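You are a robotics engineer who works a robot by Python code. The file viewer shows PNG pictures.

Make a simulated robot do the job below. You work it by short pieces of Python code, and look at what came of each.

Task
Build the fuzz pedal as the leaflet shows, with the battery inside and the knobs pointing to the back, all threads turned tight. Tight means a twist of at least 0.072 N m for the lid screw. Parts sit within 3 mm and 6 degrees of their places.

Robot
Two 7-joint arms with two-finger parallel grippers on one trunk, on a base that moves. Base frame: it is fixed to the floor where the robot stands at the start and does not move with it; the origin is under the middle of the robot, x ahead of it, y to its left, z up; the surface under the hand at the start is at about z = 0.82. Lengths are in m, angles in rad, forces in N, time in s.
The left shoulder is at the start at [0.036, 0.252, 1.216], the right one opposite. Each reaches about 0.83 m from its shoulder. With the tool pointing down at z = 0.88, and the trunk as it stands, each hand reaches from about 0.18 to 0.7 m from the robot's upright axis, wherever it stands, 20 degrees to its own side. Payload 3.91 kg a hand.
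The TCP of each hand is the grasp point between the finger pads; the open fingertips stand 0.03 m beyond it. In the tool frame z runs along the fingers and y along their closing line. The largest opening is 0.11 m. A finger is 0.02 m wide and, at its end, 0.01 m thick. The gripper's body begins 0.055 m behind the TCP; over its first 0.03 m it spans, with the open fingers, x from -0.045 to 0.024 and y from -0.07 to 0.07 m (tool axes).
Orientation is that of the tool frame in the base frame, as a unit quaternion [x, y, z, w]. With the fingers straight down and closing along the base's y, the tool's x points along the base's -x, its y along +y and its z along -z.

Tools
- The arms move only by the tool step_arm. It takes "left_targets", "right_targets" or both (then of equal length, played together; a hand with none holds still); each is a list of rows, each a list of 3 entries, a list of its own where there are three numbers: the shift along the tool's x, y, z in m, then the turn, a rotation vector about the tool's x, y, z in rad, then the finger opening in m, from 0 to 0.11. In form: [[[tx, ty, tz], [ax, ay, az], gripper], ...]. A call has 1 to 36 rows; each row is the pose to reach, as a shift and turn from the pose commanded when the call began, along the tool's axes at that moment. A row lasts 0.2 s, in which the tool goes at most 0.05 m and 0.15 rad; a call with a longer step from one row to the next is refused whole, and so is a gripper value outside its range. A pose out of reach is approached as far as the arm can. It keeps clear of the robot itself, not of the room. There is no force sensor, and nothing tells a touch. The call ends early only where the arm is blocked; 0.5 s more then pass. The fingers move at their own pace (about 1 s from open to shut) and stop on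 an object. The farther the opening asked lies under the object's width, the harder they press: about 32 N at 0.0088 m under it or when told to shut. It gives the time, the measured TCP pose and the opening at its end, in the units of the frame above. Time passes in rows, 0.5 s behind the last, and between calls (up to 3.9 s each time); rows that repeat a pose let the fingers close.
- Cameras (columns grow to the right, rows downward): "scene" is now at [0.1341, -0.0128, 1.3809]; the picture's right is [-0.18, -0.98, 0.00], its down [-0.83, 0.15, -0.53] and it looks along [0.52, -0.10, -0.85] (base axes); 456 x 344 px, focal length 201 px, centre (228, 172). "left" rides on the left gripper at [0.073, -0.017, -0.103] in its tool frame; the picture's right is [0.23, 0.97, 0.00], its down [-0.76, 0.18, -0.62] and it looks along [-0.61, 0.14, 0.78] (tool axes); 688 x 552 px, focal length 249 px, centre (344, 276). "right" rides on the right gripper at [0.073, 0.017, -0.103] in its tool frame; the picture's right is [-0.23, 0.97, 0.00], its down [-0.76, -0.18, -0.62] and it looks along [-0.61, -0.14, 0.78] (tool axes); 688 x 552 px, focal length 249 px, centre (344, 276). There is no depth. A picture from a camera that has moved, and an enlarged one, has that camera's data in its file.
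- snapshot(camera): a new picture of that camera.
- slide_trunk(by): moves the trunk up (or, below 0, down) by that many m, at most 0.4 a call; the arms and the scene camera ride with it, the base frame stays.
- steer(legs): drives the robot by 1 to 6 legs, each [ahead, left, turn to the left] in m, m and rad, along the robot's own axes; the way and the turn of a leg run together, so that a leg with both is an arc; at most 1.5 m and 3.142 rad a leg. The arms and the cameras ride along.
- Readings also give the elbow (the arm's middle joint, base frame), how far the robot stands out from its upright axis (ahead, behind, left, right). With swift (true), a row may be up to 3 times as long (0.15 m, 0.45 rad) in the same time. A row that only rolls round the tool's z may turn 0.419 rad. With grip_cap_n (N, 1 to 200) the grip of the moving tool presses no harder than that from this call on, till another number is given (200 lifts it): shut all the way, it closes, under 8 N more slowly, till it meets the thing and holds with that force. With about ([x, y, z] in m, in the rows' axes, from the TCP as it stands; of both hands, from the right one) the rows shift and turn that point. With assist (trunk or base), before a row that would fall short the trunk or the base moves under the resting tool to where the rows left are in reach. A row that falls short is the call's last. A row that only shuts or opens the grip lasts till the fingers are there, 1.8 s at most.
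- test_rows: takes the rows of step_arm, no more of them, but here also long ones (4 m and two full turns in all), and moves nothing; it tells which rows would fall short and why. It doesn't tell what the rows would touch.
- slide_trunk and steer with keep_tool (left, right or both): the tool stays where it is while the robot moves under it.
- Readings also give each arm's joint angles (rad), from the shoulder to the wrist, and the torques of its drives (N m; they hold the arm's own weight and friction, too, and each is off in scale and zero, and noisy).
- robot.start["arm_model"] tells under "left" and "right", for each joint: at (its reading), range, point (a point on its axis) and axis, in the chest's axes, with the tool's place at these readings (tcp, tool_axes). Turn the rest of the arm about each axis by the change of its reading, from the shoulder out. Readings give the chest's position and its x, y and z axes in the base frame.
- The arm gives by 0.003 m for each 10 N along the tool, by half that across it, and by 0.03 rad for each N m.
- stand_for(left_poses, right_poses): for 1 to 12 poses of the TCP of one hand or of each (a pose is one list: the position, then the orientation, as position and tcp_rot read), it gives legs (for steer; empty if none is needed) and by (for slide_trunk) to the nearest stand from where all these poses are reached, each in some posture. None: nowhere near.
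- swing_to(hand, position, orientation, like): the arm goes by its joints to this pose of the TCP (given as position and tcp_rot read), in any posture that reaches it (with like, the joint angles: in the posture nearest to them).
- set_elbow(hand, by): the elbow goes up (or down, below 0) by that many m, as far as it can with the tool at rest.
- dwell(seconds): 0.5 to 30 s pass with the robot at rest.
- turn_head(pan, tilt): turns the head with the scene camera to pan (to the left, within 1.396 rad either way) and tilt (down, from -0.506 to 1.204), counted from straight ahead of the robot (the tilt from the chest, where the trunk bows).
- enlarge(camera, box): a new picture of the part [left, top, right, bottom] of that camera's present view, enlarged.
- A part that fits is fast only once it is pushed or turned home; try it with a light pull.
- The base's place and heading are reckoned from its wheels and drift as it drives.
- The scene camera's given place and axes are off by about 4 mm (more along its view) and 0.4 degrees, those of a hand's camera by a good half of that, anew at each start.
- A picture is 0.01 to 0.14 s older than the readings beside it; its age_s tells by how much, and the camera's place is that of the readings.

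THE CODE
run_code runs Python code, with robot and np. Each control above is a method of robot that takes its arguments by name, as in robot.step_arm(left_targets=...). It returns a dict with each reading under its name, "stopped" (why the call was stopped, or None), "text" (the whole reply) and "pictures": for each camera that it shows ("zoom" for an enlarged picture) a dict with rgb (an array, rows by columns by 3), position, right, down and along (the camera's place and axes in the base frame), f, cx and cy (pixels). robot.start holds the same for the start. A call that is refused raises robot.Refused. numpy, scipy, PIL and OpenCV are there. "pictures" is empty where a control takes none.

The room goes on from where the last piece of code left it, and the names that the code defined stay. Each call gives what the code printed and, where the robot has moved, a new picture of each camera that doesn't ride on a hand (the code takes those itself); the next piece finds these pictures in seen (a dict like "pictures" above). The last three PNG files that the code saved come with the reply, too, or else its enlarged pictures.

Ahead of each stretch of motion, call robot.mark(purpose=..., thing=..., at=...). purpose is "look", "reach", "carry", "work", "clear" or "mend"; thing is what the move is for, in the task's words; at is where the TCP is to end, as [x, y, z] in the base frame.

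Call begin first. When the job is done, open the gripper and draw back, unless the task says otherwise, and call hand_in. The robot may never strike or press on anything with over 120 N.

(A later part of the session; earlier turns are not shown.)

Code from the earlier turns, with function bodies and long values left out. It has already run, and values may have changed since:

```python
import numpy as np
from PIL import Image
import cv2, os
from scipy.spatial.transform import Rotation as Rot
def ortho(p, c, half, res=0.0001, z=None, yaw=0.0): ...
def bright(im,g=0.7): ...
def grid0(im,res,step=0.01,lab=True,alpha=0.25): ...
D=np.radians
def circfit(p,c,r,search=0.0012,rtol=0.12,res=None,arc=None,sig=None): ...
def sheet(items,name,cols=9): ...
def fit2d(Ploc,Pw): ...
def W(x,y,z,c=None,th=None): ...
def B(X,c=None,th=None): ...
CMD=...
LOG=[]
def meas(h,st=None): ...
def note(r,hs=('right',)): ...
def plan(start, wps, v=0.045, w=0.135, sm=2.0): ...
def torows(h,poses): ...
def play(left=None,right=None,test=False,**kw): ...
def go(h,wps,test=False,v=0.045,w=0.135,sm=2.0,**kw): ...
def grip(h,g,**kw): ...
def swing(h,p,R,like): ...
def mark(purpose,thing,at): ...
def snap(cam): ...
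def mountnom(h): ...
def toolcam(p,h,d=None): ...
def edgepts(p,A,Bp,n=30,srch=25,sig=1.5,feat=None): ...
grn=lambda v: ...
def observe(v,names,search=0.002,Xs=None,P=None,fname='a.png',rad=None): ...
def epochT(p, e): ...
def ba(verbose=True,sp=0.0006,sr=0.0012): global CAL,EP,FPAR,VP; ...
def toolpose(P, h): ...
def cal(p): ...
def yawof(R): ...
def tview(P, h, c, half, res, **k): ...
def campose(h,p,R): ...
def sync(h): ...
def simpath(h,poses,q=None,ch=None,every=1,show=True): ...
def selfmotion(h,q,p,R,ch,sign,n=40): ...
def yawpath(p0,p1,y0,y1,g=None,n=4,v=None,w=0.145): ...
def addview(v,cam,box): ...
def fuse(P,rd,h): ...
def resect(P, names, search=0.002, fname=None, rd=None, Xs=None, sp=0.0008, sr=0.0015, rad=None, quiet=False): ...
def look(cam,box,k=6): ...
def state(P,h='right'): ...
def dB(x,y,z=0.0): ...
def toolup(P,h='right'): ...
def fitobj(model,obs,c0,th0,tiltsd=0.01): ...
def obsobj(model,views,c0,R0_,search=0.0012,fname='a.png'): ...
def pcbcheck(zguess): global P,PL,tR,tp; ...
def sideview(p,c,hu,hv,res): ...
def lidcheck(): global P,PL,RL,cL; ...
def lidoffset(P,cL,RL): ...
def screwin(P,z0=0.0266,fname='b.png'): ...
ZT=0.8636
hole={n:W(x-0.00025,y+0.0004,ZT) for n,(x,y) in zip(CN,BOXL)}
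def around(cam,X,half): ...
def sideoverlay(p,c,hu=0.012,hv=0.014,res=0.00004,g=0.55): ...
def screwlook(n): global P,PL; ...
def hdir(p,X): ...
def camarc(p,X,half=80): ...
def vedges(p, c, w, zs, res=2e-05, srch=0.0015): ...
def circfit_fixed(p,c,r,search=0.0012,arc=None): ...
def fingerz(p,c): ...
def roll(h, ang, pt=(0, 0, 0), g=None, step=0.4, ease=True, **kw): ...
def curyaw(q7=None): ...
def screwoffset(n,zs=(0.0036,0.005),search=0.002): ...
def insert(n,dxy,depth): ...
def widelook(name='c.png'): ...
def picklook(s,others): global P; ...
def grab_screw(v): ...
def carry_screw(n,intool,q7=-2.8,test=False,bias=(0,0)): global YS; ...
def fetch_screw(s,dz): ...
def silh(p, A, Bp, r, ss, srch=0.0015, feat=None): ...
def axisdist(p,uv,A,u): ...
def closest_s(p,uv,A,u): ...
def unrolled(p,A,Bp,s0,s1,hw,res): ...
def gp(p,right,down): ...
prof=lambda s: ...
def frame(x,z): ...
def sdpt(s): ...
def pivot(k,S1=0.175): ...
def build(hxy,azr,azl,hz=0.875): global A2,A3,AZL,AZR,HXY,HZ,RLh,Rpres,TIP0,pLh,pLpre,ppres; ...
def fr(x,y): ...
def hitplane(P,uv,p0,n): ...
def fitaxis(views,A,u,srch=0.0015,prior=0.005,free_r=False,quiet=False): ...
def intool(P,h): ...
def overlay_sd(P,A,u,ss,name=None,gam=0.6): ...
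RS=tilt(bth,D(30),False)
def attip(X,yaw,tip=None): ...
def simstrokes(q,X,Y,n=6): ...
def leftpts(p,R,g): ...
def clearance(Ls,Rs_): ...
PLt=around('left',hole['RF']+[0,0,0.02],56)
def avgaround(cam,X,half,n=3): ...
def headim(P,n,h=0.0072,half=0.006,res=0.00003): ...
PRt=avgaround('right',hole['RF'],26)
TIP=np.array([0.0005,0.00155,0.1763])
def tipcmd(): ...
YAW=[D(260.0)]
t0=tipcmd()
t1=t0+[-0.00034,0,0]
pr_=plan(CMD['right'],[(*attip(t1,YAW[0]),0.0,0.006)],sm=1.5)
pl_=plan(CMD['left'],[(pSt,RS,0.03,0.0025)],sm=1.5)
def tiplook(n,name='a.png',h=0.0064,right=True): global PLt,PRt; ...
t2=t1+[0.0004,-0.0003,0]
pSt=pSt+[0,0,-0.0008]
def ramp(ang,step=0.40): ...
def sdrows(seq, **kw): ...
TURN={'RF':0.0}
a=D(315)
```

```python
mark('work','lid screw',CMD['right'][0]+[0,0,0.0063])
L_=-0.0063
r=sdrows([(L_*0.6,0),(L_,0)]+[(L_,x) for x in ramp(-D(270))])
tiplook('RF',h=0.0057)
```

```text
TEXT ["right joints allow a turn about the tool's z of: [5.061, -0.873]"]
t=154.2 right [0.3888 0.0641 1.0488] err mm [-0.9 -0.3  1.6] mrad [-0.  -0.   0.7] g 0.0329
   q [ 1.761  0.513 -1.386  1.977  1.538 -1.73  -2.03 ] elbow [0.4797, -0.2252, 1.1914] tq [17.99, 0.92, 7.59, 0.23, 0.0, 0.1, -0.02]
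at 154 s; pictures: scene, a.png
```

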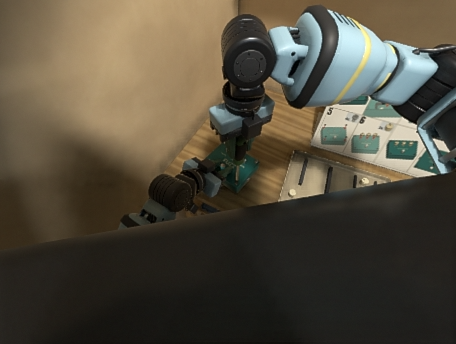

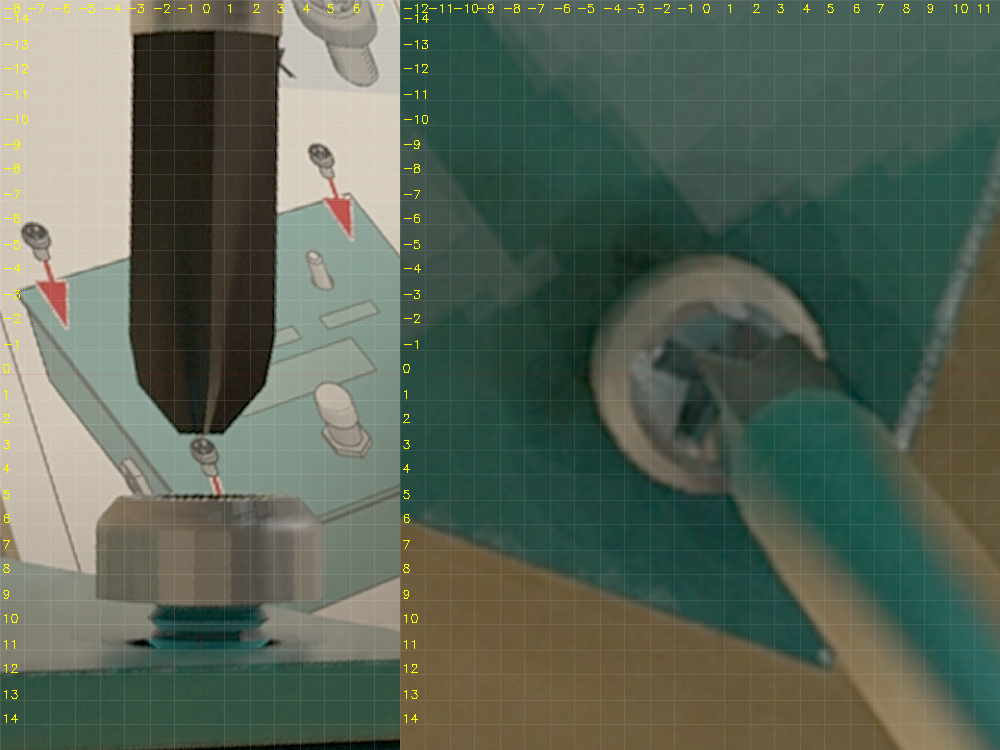

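```python
def offsets(n,h,tipz,vis=False):
    # sideways offsets (shaft minus head) in both cameras; h: head top, tipz: tip, both over the lid
    rows=[];rhs=[];out={}
    P=PRt;d=hole[n]-P['position'];d[2]=0;d/=np.linalg.norm(d);e=np.array([d[1],-d[0],0])
    a0=np.arctan2(d[0],d[1])
    Xh,rh,v1=circfit(P,hole[n]+[0,0,h-0.002],0.0045,search=0.002,rtol=0.03,arc=(a0-1.9,a0+1.9))
    us,w=vedges(P,Xh*[1,1,0]+[0,0,ZT+tipz],0.006,(0.022,0.036),srch=0.003)
    us-=0.0
    dd=Xh-P['position'];dd[2]=0;dd/=np.linalg.norm(dd);e=np.array([dd[1],-dd[0]])
    tiltc=(CMD['right'][1].apply(SDT)[:2])*0.029
    rows.append(e);rhs.append(us+e@tiltc)
    P=PLt;d=hole[n]-P['position'];d[2]=0;d/=np.linalg.norm(d);e=np.array([d[1],-d[0]])
    uh,wh=vedges(P,hole[n]+[0,0,0.001],0.009,(h-0.0034,h-0.0018),srch=0.003)
    u2,w2=vedges(P,hole[n]+[0,0,0.001],0.006,(tipz+0.0165,tipz+0.018),srch=0.004) if tipz<0.009 else (np.nan,0)
    rows.append(e);rhs.append(u2-uh+e@tiltc*0.6)
    A=np.array(rows);b=np.array(rhs);x=np.linalg.solve(A.T@A+0.03*np.eye(2),A.T@b)
    print('lateral mm right/left',(b*1000).round(2),'widths',round(rh*2000,2),round(w*1000,2),round(wh*1000,2),round(w2*1000,2),'cross',round(float(np.linalg.det(A)),2),'xy',(x*1000).round(2))
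    return np.r_[x,0]
SDT=np.array([0,0.009,0])
PLt=around('left',hole['RF']+[0,0,0.014],46)
off=offsets('RF',0.0058,0.0082)
def tipintool(P=None):
    P=P or PRt;Q=intool(P,'right');c=np.array([TIP[0],TIP[1],TIP[2]-0.016])
    Q2=dict(Q);F=np.diag([1,-1,-1.])
    for k in ('position','right','down','along'):Q2[k]=F@Q[k]
    cc=F@c;d=cc-Q2['position'];a0=np.arctan2(d[0],d[1])
    X,r_,v=circfit(Q2,cc,0.0031,search=0.002,rtol=0.02,arc=(a0-1.6,a0+1.6));return F@X,v
X,v=tipintool();print(X*1000);Image.fromarray(v).resize((450,450)).save('a.png')
```

```text
lateral mm right/left [-1.05 -0.1 ] widths 9.27 6.3 9.04 6.12 cross 0.97 xy [ 0.88 -0.61]
[  0.2016   1.3171 160.3   ]
at 154 s; pictures: a.png
```

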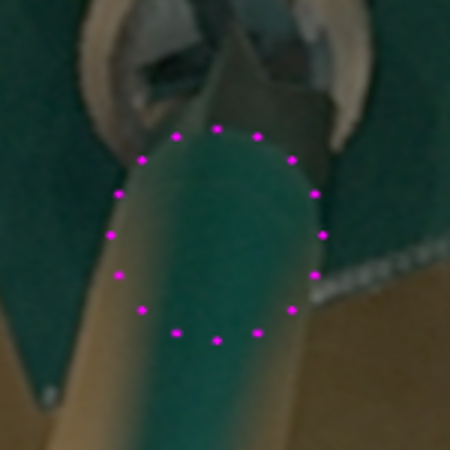

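```python
GAP={'RF':0.0017}
def cycle(n,corr=np.zeros(3),a=D(270),back=D(270),pre=0.0025):
    # seat, turn clockwise, lift clear, wind back
    z0=tipcmd()[2]-ZT;zs=GAP[n]+0.0011-pre;GAP[n]-=0.0008*a/(2*np.pi);zu=GAP[n]+0.0041+0.0006
    d=z0-zs;u=z0-zu;mark('work','lid screw',CMD['right'][0]+[0,0,-u])
    seq=[(d*0.45,0,corr),(d,0,corr)]+[(d,x,corr) for x in ramp(a)]+[((d+u)/2,a,corr),(u,a,corr)]+[(u,a+x,corr) for x in ramp(-back)]
    r=sdrows(seq);TURN[n]=TURN.get(n,0)+a;return r
def tiplook(n,name='a.png',h=None,right=True):
    global PLt,PRt
    h=GAP[n]+0.0041 if h is None else h
    PLt=around('left',hole[n]+[0,0,0.014],46 if n[1]=='F' else 28)
    a=sideoverlay(PLt,hole[n]+[0,0,0.012],0.008,0.015,0.00004)
    if right:
        PRt=around('right',hole[n],24)
        b=grid0(bright(ortho(PRt,hole[n]+[0,0,h],(0.015,0.009),0.00004,yaw=0),0.55),0.00004,0.001,alpha=0.08);a=np.hstack([a,b])
    if name:Image.fromarray(a).save(name)
    return a
cycle('RF',-0.7*off)
tiplook('RF','a.png');off=offsets('RF',GAP['RF']+0.0041,GAP['RF']+0.0055)
if np.linalg.norm(off)<0.0015:
    cycle('RF',-0.7*off)
    tiplook('RF','b.png');off=offsets('RF',GAP['RF']+0.0041,GAP['RF']+0.0055)
print(GAP)
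```

```text
TEXT ["right joints allow a turn about the tool's z of: [5.061, -0.873]"]
t=160.8 right [0.3887 0.065  1.0471] err mm [-0.4  0.2  1.4] mrad [-1.  -2.7  0.7] g 0.0329
   q [ 1.775  0.508 -1.401  1.976  1.543 -1.721 -2.026] elbow [0.4828, -0.2231, 1.1931] tq [17.41, 0.6, 7.55, -0.14, -0.09, 0.13, -0.08]
lateral mm right/left [0.56 0.02] widths 9.27 5.76 9.04 6.12 cross 0.98 xy [-0.45  0.34]
TEXT ["right joints allow a turn about the tool's z of: [5.061, -0.873]"]
t=167.1 right [0.388  0.0642 1.0459] err mm [-1.4 -0.4  0.8] mrad [ 0.8 -1.8 -1.1] g 0.0329
   q [ 1.772  0.511 -1.398  1.977  1.541 -1.721 -2.025] elbow [0.4805, -0.2251, 1.1946] tq [17.3, 0.77, 7.96, -0.23, -0.18, 0.3, 0.03]
lateral mm right/left [-0.42  0.2 ] widths 9.15 6.3 8.78 5.94 cross 0.98 xy [ 0.16 -0.39]
{'RF': np.float64(0.0004999999999999999)}
at 167 s; pictures: scene, a.png, b.png
```

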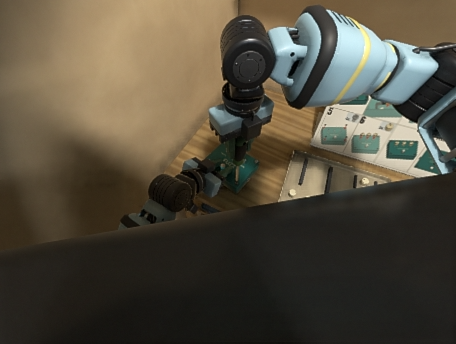

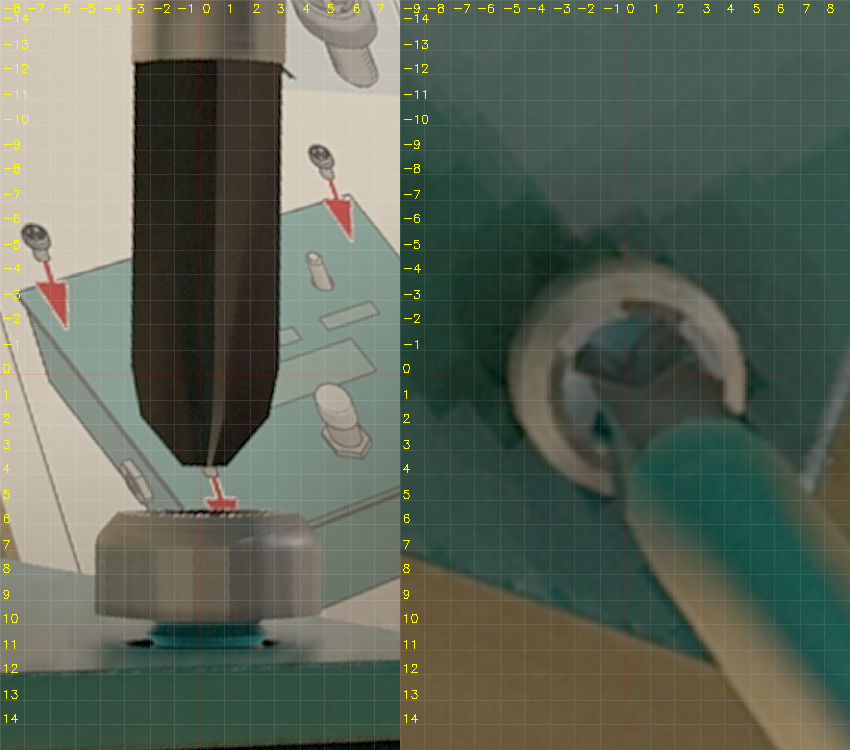

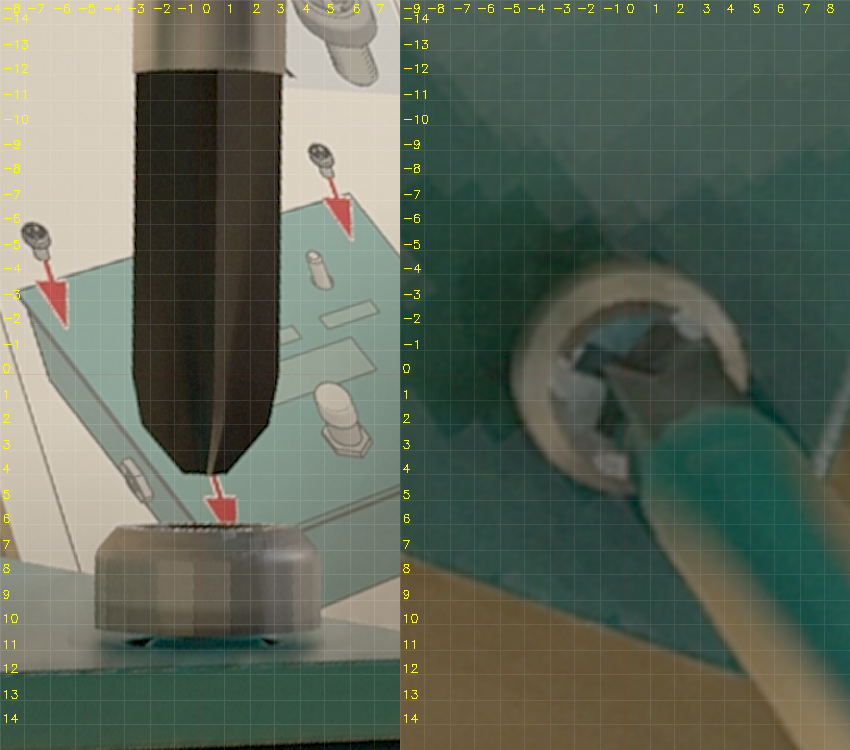

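```python
def seatturn(n,a,corr=np.zeros(3),pre=0.0030,**kw):
    z0=tipcmd()[2]-ZT;d=z0-(GAP[n]+0.0011-pre);GAP[n]-=0.0008*a/(2*np.pi);TURN[n]=TURN.get(n,0)+a
    mark('work','lid screw',CMD['right'][0]+[0,0,-d])
    return sdrows([(d*0.45,0,corr),(d,0,corr)]+[(d,x,corr) for x in ramp(a)],**kw)
def closeup(n):
    PLc=avgaround('left',hole[n]+[0,0,0.005],22 if n[1]=='F' else 14,2)
    a=sideoverlay(PLc,hole[n]+[0,0,0.005],0.007,0.0065,0.000025,0.5)
    Ph=look('right',[290,225,400,330],5)
    return a,bright(Ph['rgb'],0.6),PLc,Ph
seatturn('RF',D(150),-0.5*off)
CU=[closeup('RF')]
Image.fromarray(np.hstack([CU[-1][0],CU[-1][1][:520]])).save('a.png')
```

```text
TEXT ["right joints allow a turn about the tool's z of: [2.443, -3.491]"]
t=169.5 right [0.3924 0.0648 1.041 ] err mm [-0.   0.5  2.5] mrad [-1.   4.4  9.1] g 0.0329
   q [ 1.724  0.51  -1.365  1.96   1.515 -1.744  0.56 ] elbow [0.4769, -0.2268, 1.1777] tq [15.68, 0.32, 6.46, 0.07, -0.29, -0.09, -0.01]
at 169 s; pictures: scene, a.png
```

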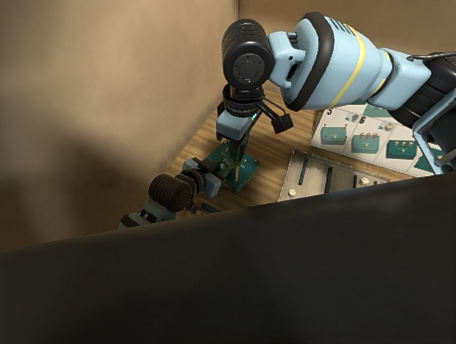

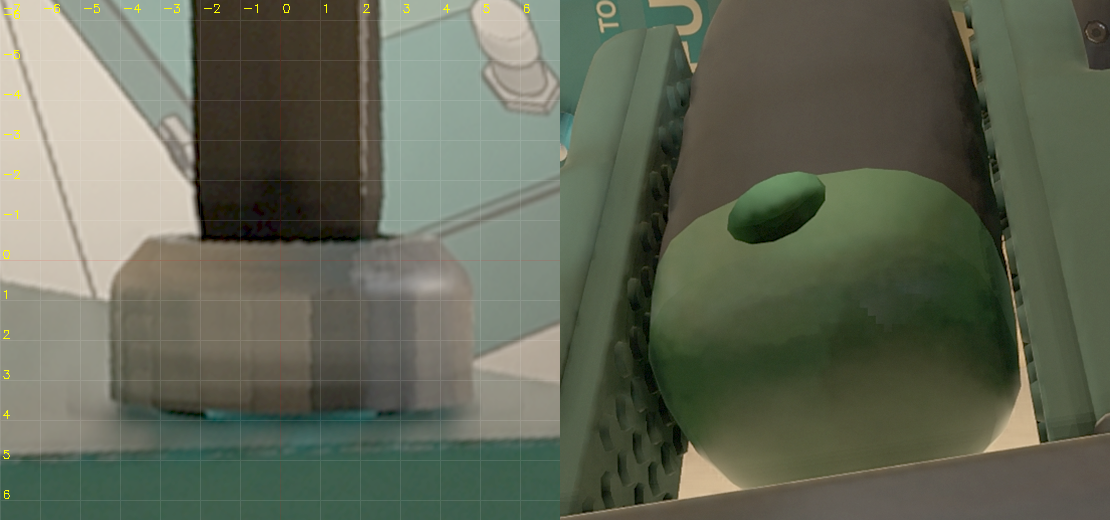

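```python
def holepos(Ph):
    g=np.sqrt(Ph['rgb'].astype(np.float32));g=g-cv2.GaussianBlur(g,(0,0),12)
    res=cv2.matchTemplate(g,HT,cv2.TM_CCOEFF_NORMED);_,mx,_,loc=cv2.minMaxLoc(res);return np.array(loc)-HT0,round(mx,2)
g=np.sqrt(CU[0][3]['rgb'].astype(np.float32));g=g-cv2.GaussianBlur(g,(0,0),12);HT=g[160:255,155:280].copy();HT0=np.array([155,160])
def nudge(n,deg,**kw):
    TURN[n]+=D(deg);k=int(np.ceil(deg/12))
    r=sdrows([(0,D(deg)*(i+1)/k) for i in range(k)],**kw);c=closeup(n);CU.append(c)
    print('   turned',round(np.degrees(TURN[n])),'tq7',r['right_joint torques'][6],'hole',holepos(c[3]),'left tq',r['left_joint torques']);return r
mark('work','lid screw',CMD['right'][0])
for i in range(3):
    r=nudge('RF',25,grip_cap_n=12)
    if abs(r['right_joint torques'][6]+0.03)>0.12 or np.abs(holepos(CU[-1][3])[0]).max()>8:break
Image.fromarray(np.vstack([np.hstack([c[0],c[1][:520]]) for c in CU[1:]])).save('a.png')
```

```text
TEXT ["right joints allow a turn about the tool's z of: [1.92, -4.014]"]
t=170.4 right [0.3912 0.0636 1.0397] err mm [-1.2 -0.   1.2] mrad [6.2 5.4 2.9] g 0.0328
   q [ 1.709  0.515 -1.346  1.97   1.503 -1.752  1.005] elbow [0.4798, -0.2304, 1.1731] tq [15.63, 0.82, 5.92, -0.07, 0.01, 0.13, -0.02]
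   turned 1030 tq7 -0.02 hole (array([0, 0]), 0.91) left tq [4.27, -1.51, 2.27, 7.35, 0.1, -0.24, 0.22]
TEXT ["right joints allow a turn about the tool's z of: [1.571, -4.363]"]
t=171.6 right [0.3915 0.0638 1.0411] err mm [-0.5  0.8  2.6] mrad [ 4.9 -2.8  2.7] g 0.0328
   q [ 1.712  0.515 -1.347  1.979  1.501 -1.754  1.447] elbow [0.4777, -0.2302, 1.1783] tq [16.08, 0.84, 6.13, -0.16, -0.04, -0.25, -0.06]
   turned 1055 tq7 -0.06 hole (array([0, 0]), 0.92) left tq [4.39, -2.01, 2.23, 7.08, 0.09, -0.22, 0.23]
TEXT ["right joints allow a turn about the tool's z of: [1.047, -4.887]"]
t=172.5 right [0.3932 0.0608 1.0404] err mm [ 1.8 -1.8  1.9] mrad [11.8  6.5  3.5] g 0.0328
   q [ 1.691  0.522 -1.325  1.983  1.496 -1.763  1.876] elbow [0.4784, -0.2305, 1.1707] tq [16.17, 1.7, 6.64, 0.06, 0.15, -0.45, -0.04]
   turned 1080 tq7 -0.04 hole (array([0, 0]), 0.91) left tq [4.25, -1.51, 2.44, 7.27, 0.04, -0.19, 0.2]
at 173 s; pictures: scene, a.png
```

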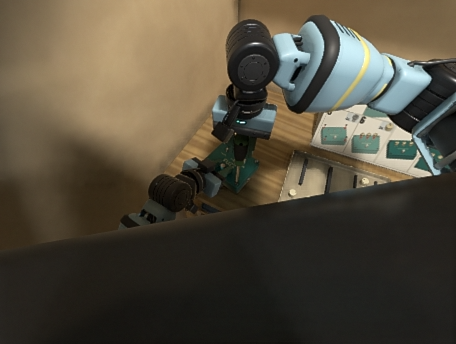

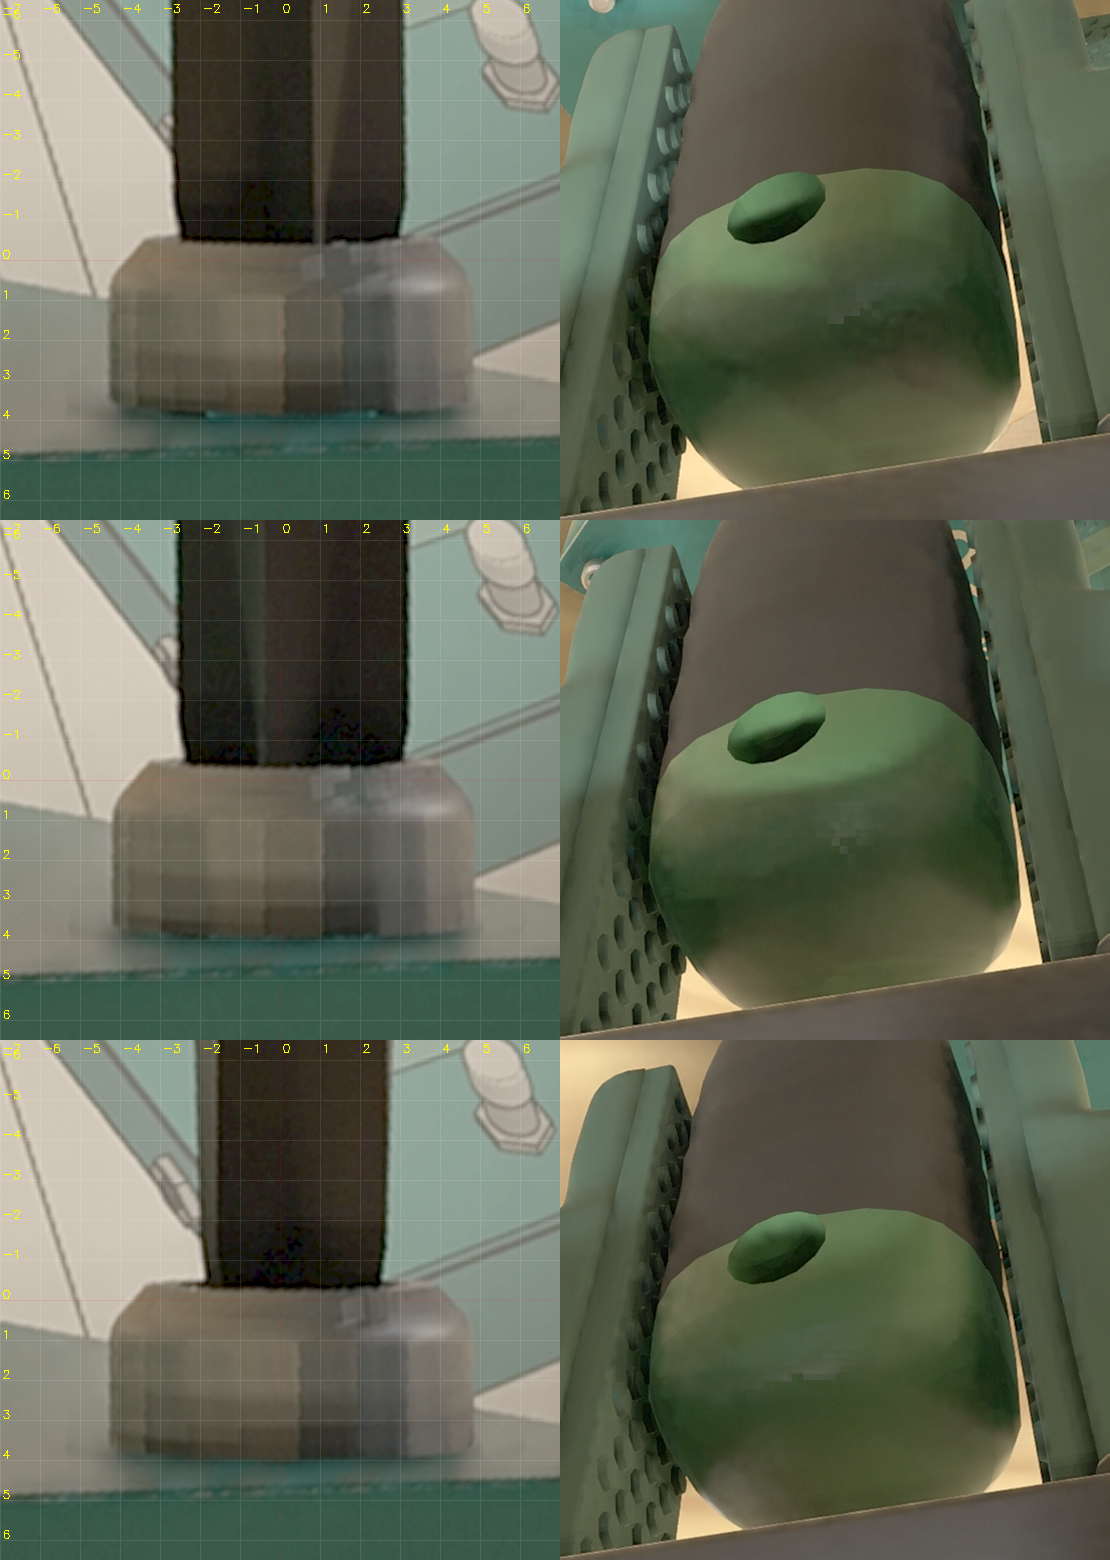

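```python
k0=len(CU)
for i in range(2):
    r=nudge('RF',25)
    if abs(r['right_joint torques'][6]+0.03)>0.14 or np.abs(holepos(CU[-1][3])[0]).max()>8:break
Image.fromarray(np.vstack([np.hstack([c[0],c[1][:520]]) for c in CU[k0:]])).save('a.png')
```

```text
TEXT ["right joints allow a turn about the tool's z of: [0.698, -5.236]"]
t=173.5 right [0.3907 0.0608 1.04  ] err mm [-0.  -1.7  1.5] mrad [6.6 2.9 1.8] g 0.0328
   q [ 1.688  0.518 -1.323  1.984  1.491 -1.768  2.318] elbow [0.48, -0.2289, 1.1676] tq [15.82, 1.34, 6.85, 0.0, 0.02, -0.11, -0.03]
   turned 1105 tq7 -0.03 hole (array([0, 1]), 0.85) left tq [4.03, -1.54, 2.05, 7.51, 0.0, -0.15, 0.22]
TEXT ["right joints allow a turn about the tool's z of: [0.175, -5.76]"]
t=174.4 right [0.3894 0.0607 1.0416] err mm [-0.7 -2.   3.1] mrad [ 8.2 -1.2 -5.2] g 0.0328
   q [ 1.67   0.511 -1.306  1.988  1.478 -1.785  2.765] elbow [0.4779, -0.2272, 1.1648] tq [14.97, 0.16, 6.08, -0.16, 0.28, -0.2, -0.05]
   turned 1130 tq7 -0.05 hole (array([0, 2]), 0.8) left tq [4.2, -1.51, 2.32, 7.22, 0.0, -0.31, 0.24]
at 174 s; pictures: scene, a.png
```

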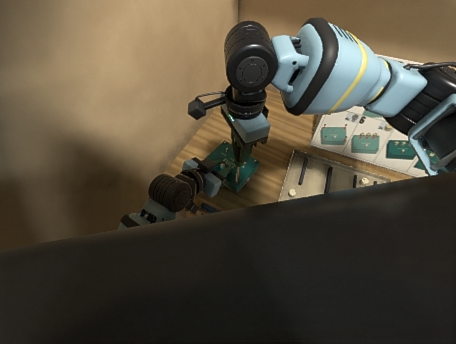

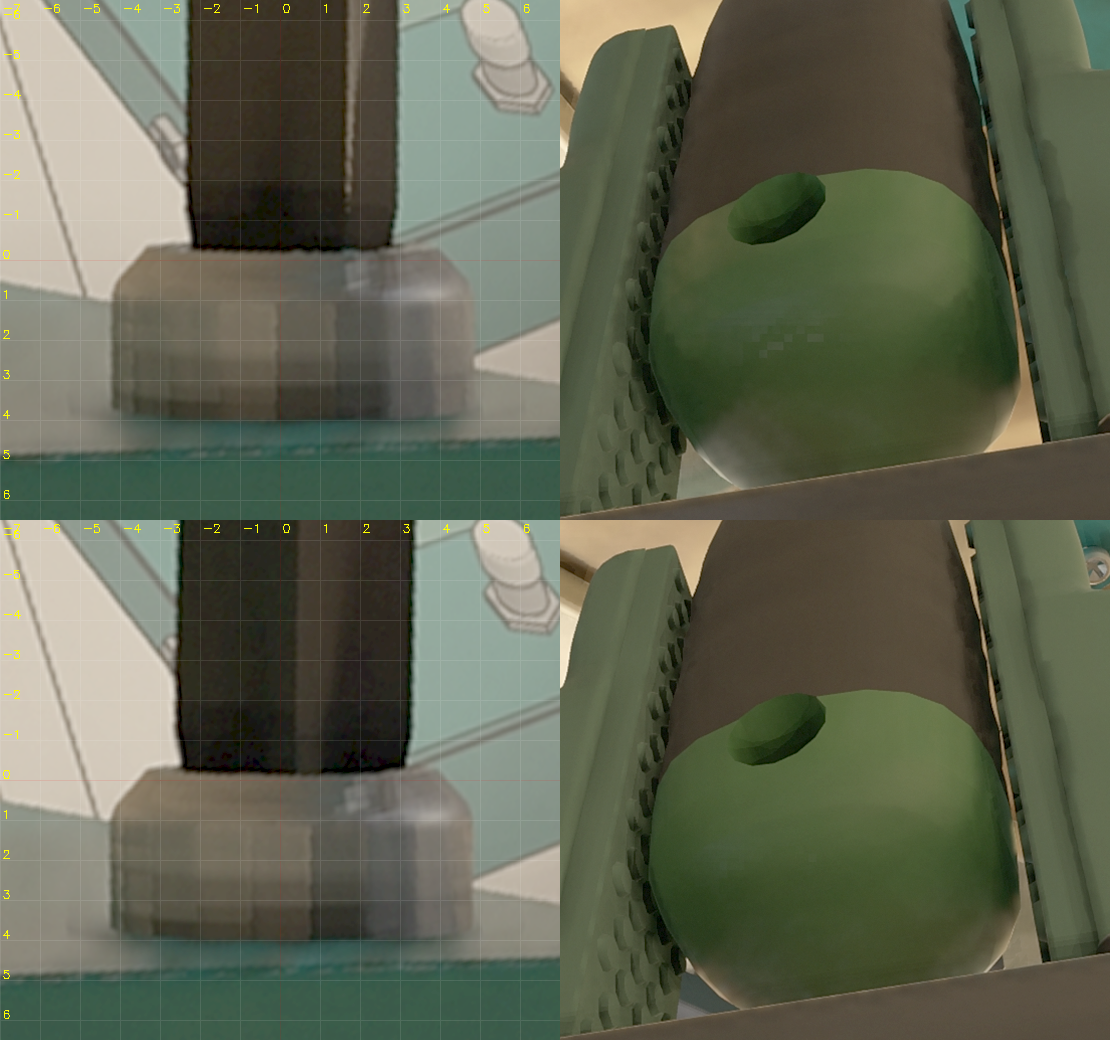

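```python
GAP['RF']=-0.0001
z0=tipcmd()[2]-ZT;u=z0-(GAP['RF']+0.0047)
mark('work','lid screw',CMD['right'][0]+[0,0,-u])
r=sdrows([(u/2,0),(u,0)]+[(u,x) for x in ramp(-D(180))])
tiplook('RF','a.png');off=offsets('RF',GAP['RF']+0.0041,GAP['RF']+0.0055);print(tipintool()[0]*1000)
```

```text
TEXT ["right joints allow a turn about the tool's z of: [3.316, -2.618]"]
t=177.1 right [0.392  0.0657 1.0453] err mm [0.4 0.1 0.8] mrad [-1.1  2.6 -2.5] g 0.0329
   q [ 1.77   0.513 -1.398  1.962  1.543 -1.717 -0.382] elbow [0.482, -0.227, 1.1926] tq [18.1, -0.13, 7.95, 0.17, 0.04, 0.01, 0.02]
lateral mm right/left [0.5  0.14] widths 9.21 6.3 9.04 5.94 cross -0.29 xy [ 1.   -0.83]
[  0.8576   1.4257 160.3   ]
at 177 s; pictures: scene, a.png
```

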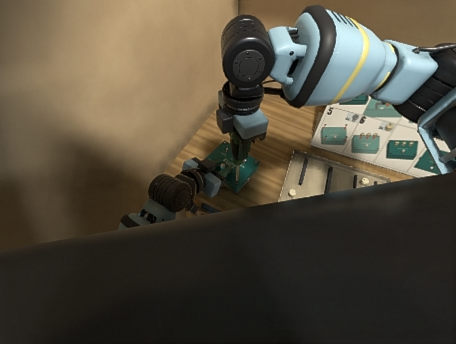

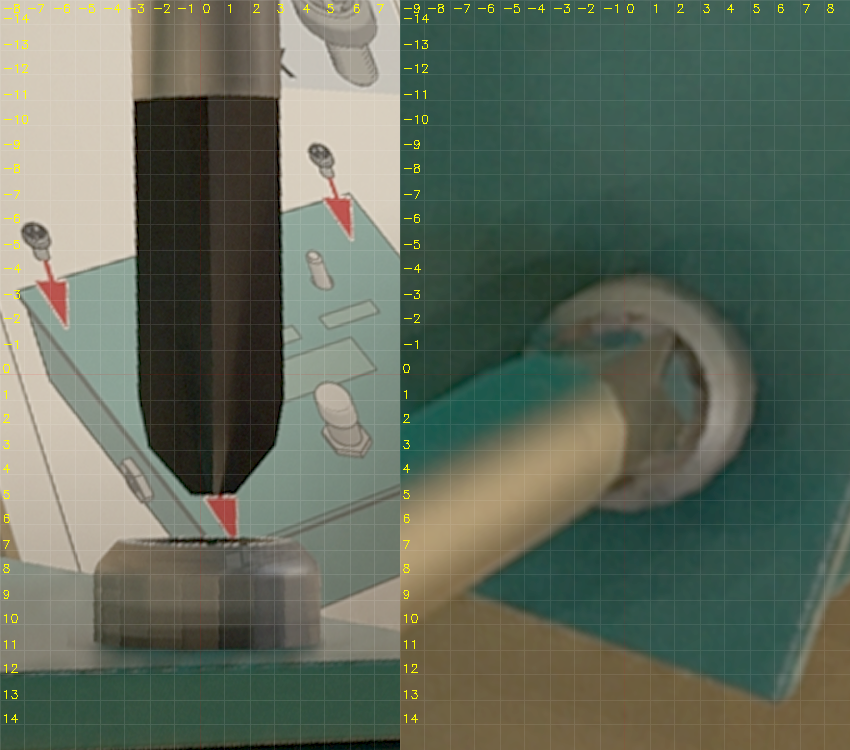

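```python
TIP=np.array([0.0011,0.00155,0.1763])
r=seatturn('RF',D(25),-0.7*off);CU.append(closeup('RF'));k0=len(CU)-1
print(holepos(CU[-1][3]))
for i in range(2):
    if abs(r['right_joint torques'][6]+0.03)>0.14 or np.abs(holepos(CU[-1][3])[0]).max()>8:break
    r=nudge('RF',25)
Image.fromarray(np.vstack([np.hstack([c[0],c[1][:520]]) for c in CU[k0:]])).save('a.png')
```

```text
TEXT ["right joints allow a turn about the tool's z of: [2.967, -2.967]"]
t=178.4 right [0.3919 0.0667 1.0405] err mm [0.3 0.9 2.6] mrad [-2.1  3.9  2.3] g 0.0329
   q [ 1.765  0.511 -1.407  1.96   1.534 -1.71   0.049] elbow [0.4802, -0.2248, 1.1896] tq [16.5, 0.66, 6.0, -0.64, -0.14, -0.17, -0.01]
(array([1, 1]), 0.75)
TEXT ["right joints allow a turn about the tool's z of: [2.443, -3.491]"]
t=179.5 right [0.3923 0.0643 1.0405] err mm [ 0.1 -0.9  2.6] mrad [1.8 7.  6.9] g 0.0329
   q [ 1.749  0.517 -1.389  1.965  1.527 -1.719  0.478] elbow [0.4806, -0.2301, 1.1871] tq [15.88, 1.16, 6.34, 0.01, -0.21, 0.12, 0.07]
   turned 1180 tq7 0.07 hole (array([1, 1]), 0.97) left tq [4.36, -1.65, 2.21, 7.35, 0.1, -0.18, 0.22]
TEXT ["right joints allow a turn about the tool's z of: [2.094, -3.84]"]
t=180.7 right [0.3918 0.0648 1.0407] err mm [-0.6  0.3  2.8] mrad [4.2 4.7 4.3] g 0.0329
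   q [ 1.754  0.52  -1.391  1.969  1.529 -1.716  0.918] elbow [0.481, -0.2303, 1.1842] tq [16.51, 0.86, 6.12, -0.62, -0.2, -0.2, 0.13]
   turned 1205 tq7 0.13 hole (array([1, 1]), 0.86) left tq [4.55, -1.77, 2.33, 7.04, -0.03, -0.18, 0.23]
at 181 s; pictures: scene, a.png
```

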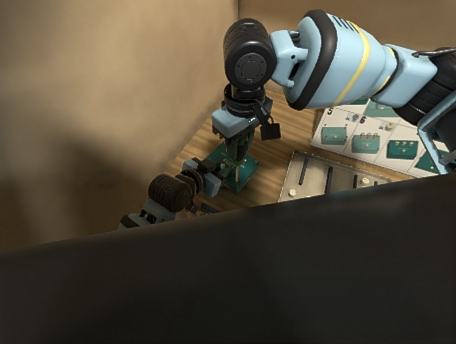

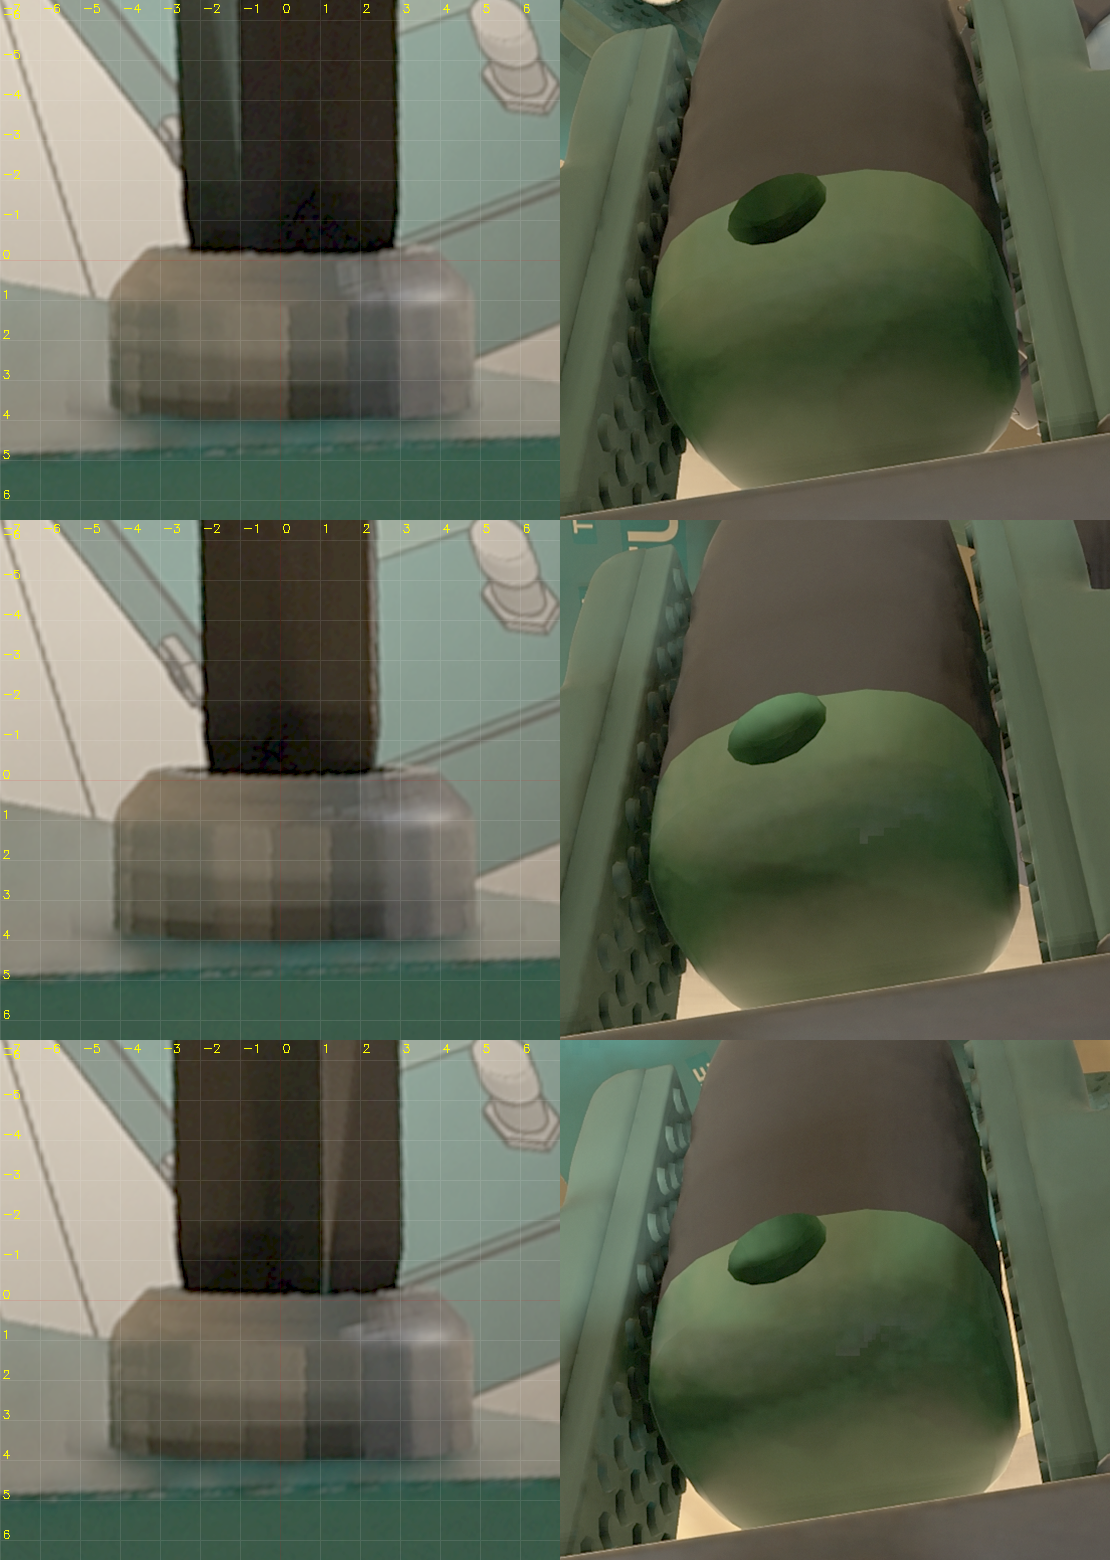

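```python
s_=robot.snapshot(camera='left');print([k for k in s_.keys()]);print(s_['text'][:400])
print([ (l['time_s'],l['right_joint torques'][6]) for l in LOG[-18:]])
```

```text
['stopped', 'text', 'taken', 'pictures']
taken
[(140.0, -0.03), (145.0, 0.02), (146.4, -0.01), (147.3, -0.07), (150.9, -0.03), (154.2, -0.02), (160.8, -0.08), (167.1, 0.03), (169.5, -0.01), (170.4, -0.02), (171.6, -0.06), (172.5, -0.04), (173.5, -0.03), (174.4, -0.05), (177.1, 0.02), (178.4, -0.01), (179.5, 0.07), (180.7, 0.13)]
at 181 s; pictures: none, as the robot has not moved
```

```python
k0=len(CU)
r=nudge('RF',14)
Image.fromarray(np.vstack([np.hstack([c[0],c[1][:520]]) for c in CU[k0-1:]])).save('a.png')
tiplook('RF','b.png')
```

```text
TEXT ["right joints allow a turn about the tool's z of: [1.745, -4.014]"]
t=181.8 right [0.392  0.0648 1.0407] err mm [-0.4  0.8  2.8] mrad [1.4 7.1 7. ] g 0.0329
   q [ 1.747  0.518 -1.384  1.967  1.527 -1.726  1.159] elbow [0.4814, -0.2311, 1.1843] tq [15.87, 1.01, 6.26, -0.17, 0.04, 0.04, 0.09]
   turned 1219 tq7 0.09 hole (array([1, 1]), 0.9) left tq [4.18, -1.74, 2.21, 7.23, 0.1, -0.22, 0.23]
at 182 s; pictures: scene, a.png, b.png
```

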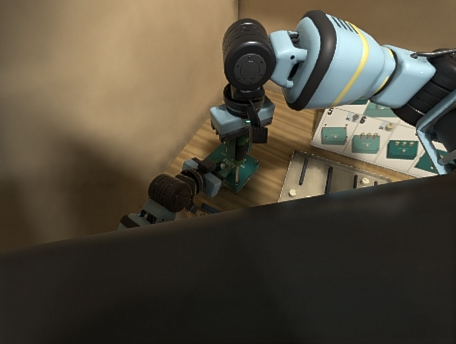

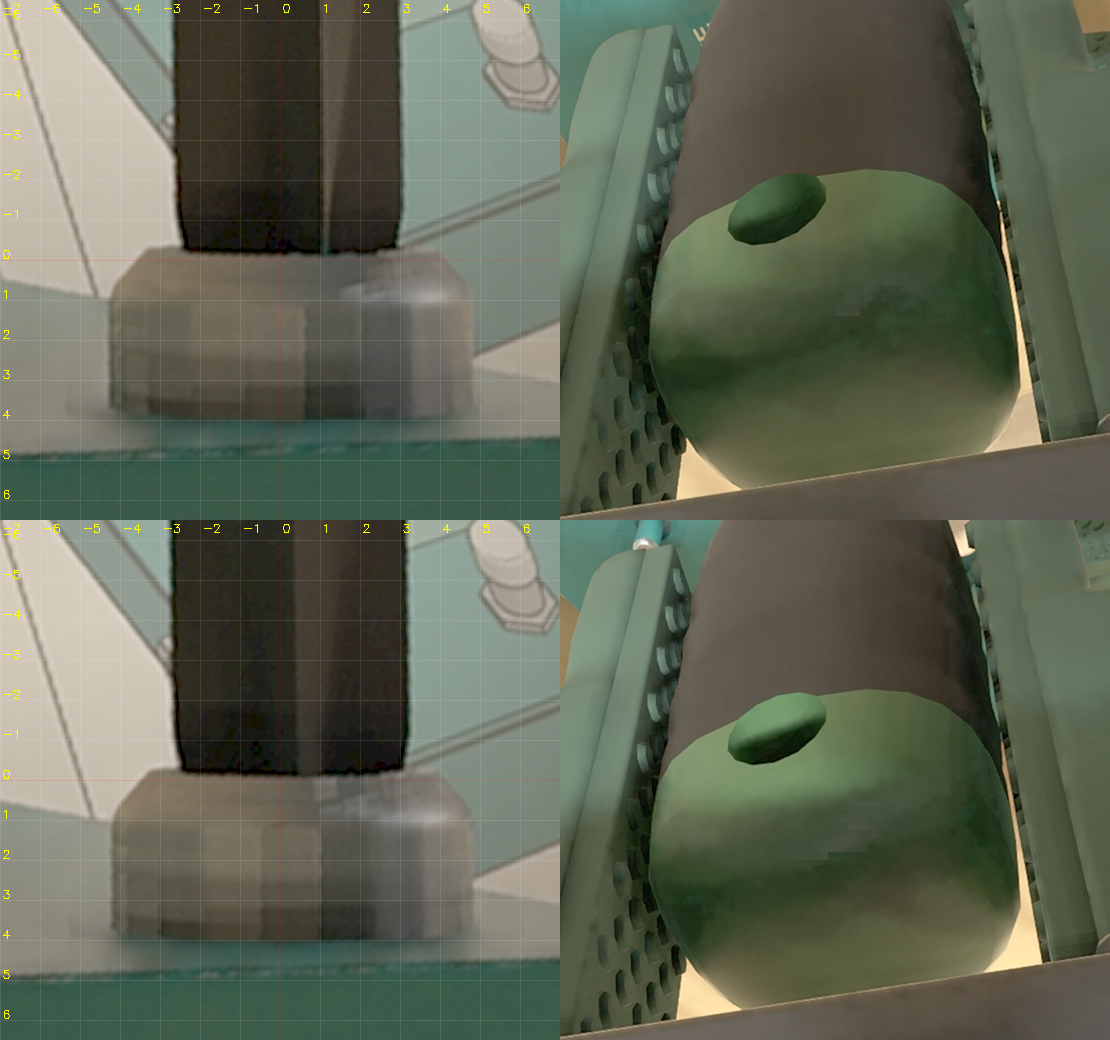

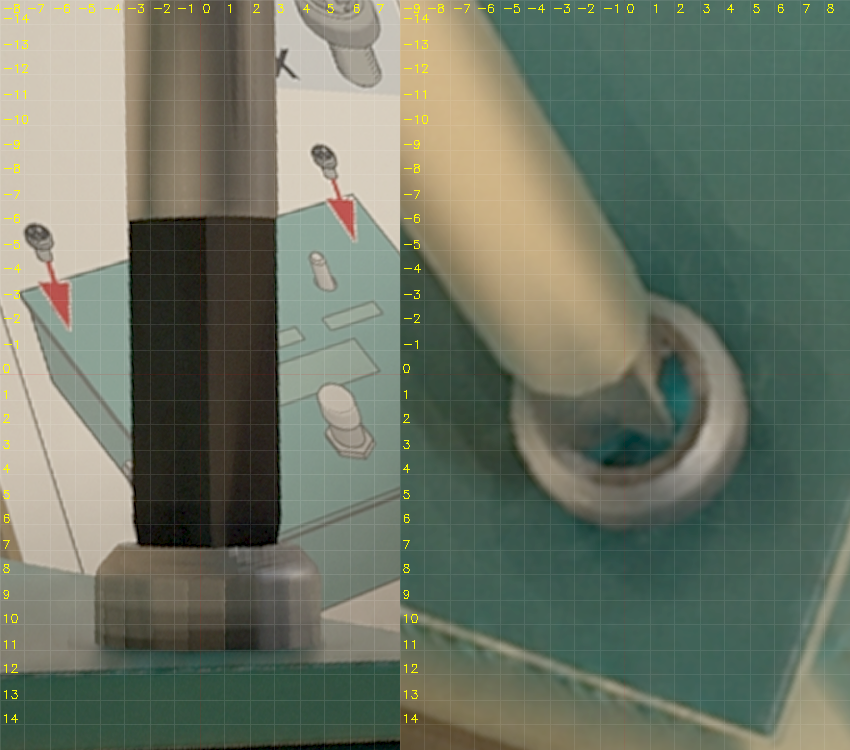

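```python
k0=len(CU)
r=nudge('RF',30)
Image.fromarray(np.vstack([np.hstack([c[0],c[1][:520]]) for c in CU[k0-1:]])).save('a.png')
```

```text
TEXT ["right joints allow a turn about the tool's z of: [1.222, -4.538]"]
t=182.9 right [0.3922 0.062  1.0404] err mm [ 0.2 -1.1  2.5] mrad [5.9 0.8 8.5] g 0.0329
   q [ 1.74   0.522 -1.381  1.979  1.517 -1.726  1.686] elbow [0.4796, -0.2293, 1.1834] tq [15.47, 1.26, 6.47, -0.18, -0.1, 0.02, 0.19]
   turned 1249 tq7 0.19 hole (array([1, 1]), 0.93) left tq [4.14, -1.52, 2.32, 7.43, 0.09, -0.2, 0.25]
at 183 s; pictures: scene, a.png
```

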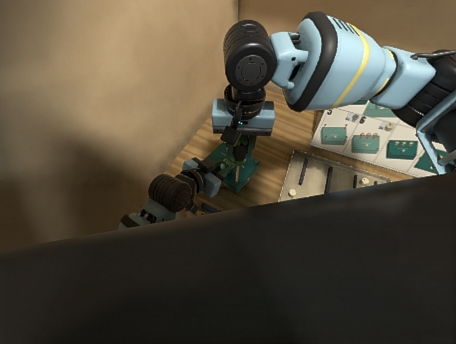

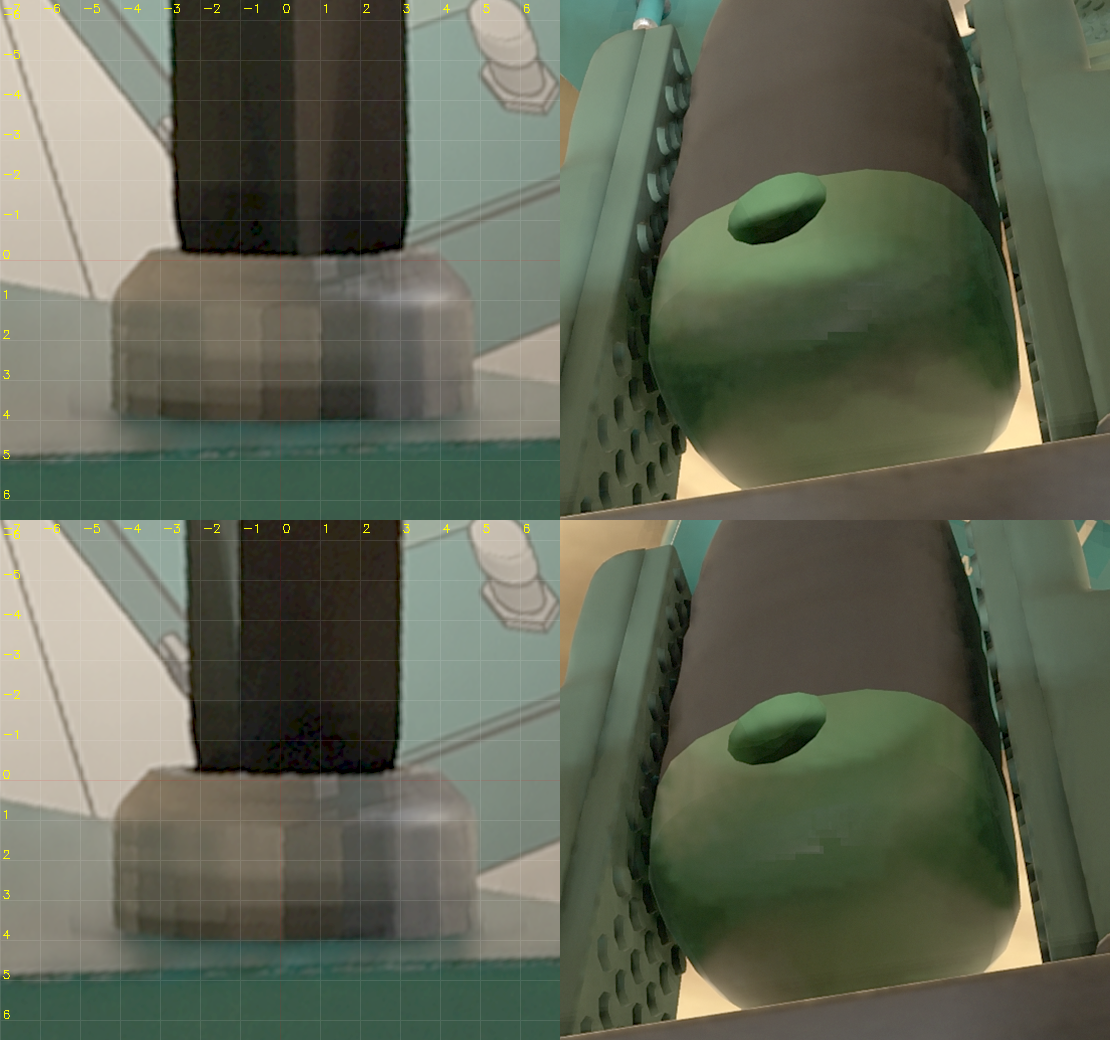

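```python
ims=[];ims2=[]
for n in ('LB','LF','RB'):
    P=avgaround('left',hole[n]+[0,0,0.003],20 if n[1]=='F' else 14,2)
    ims2.append((n,sideoverlay(P,hole[n]+[0,0,0.005],0.006,0.006,0.00003,0.5)))
    try:
        P=avgaround('right',hole[n],14);ims.append((n,headim(P,n,0.0066)))
    except Exception as e:print(n,e);ims.append((n,np.zeros((400,400,3),np.uint8)))
sheet(ims2+ims,'a.png',3)
```

```text
at 183 s; pictures: a.png
```

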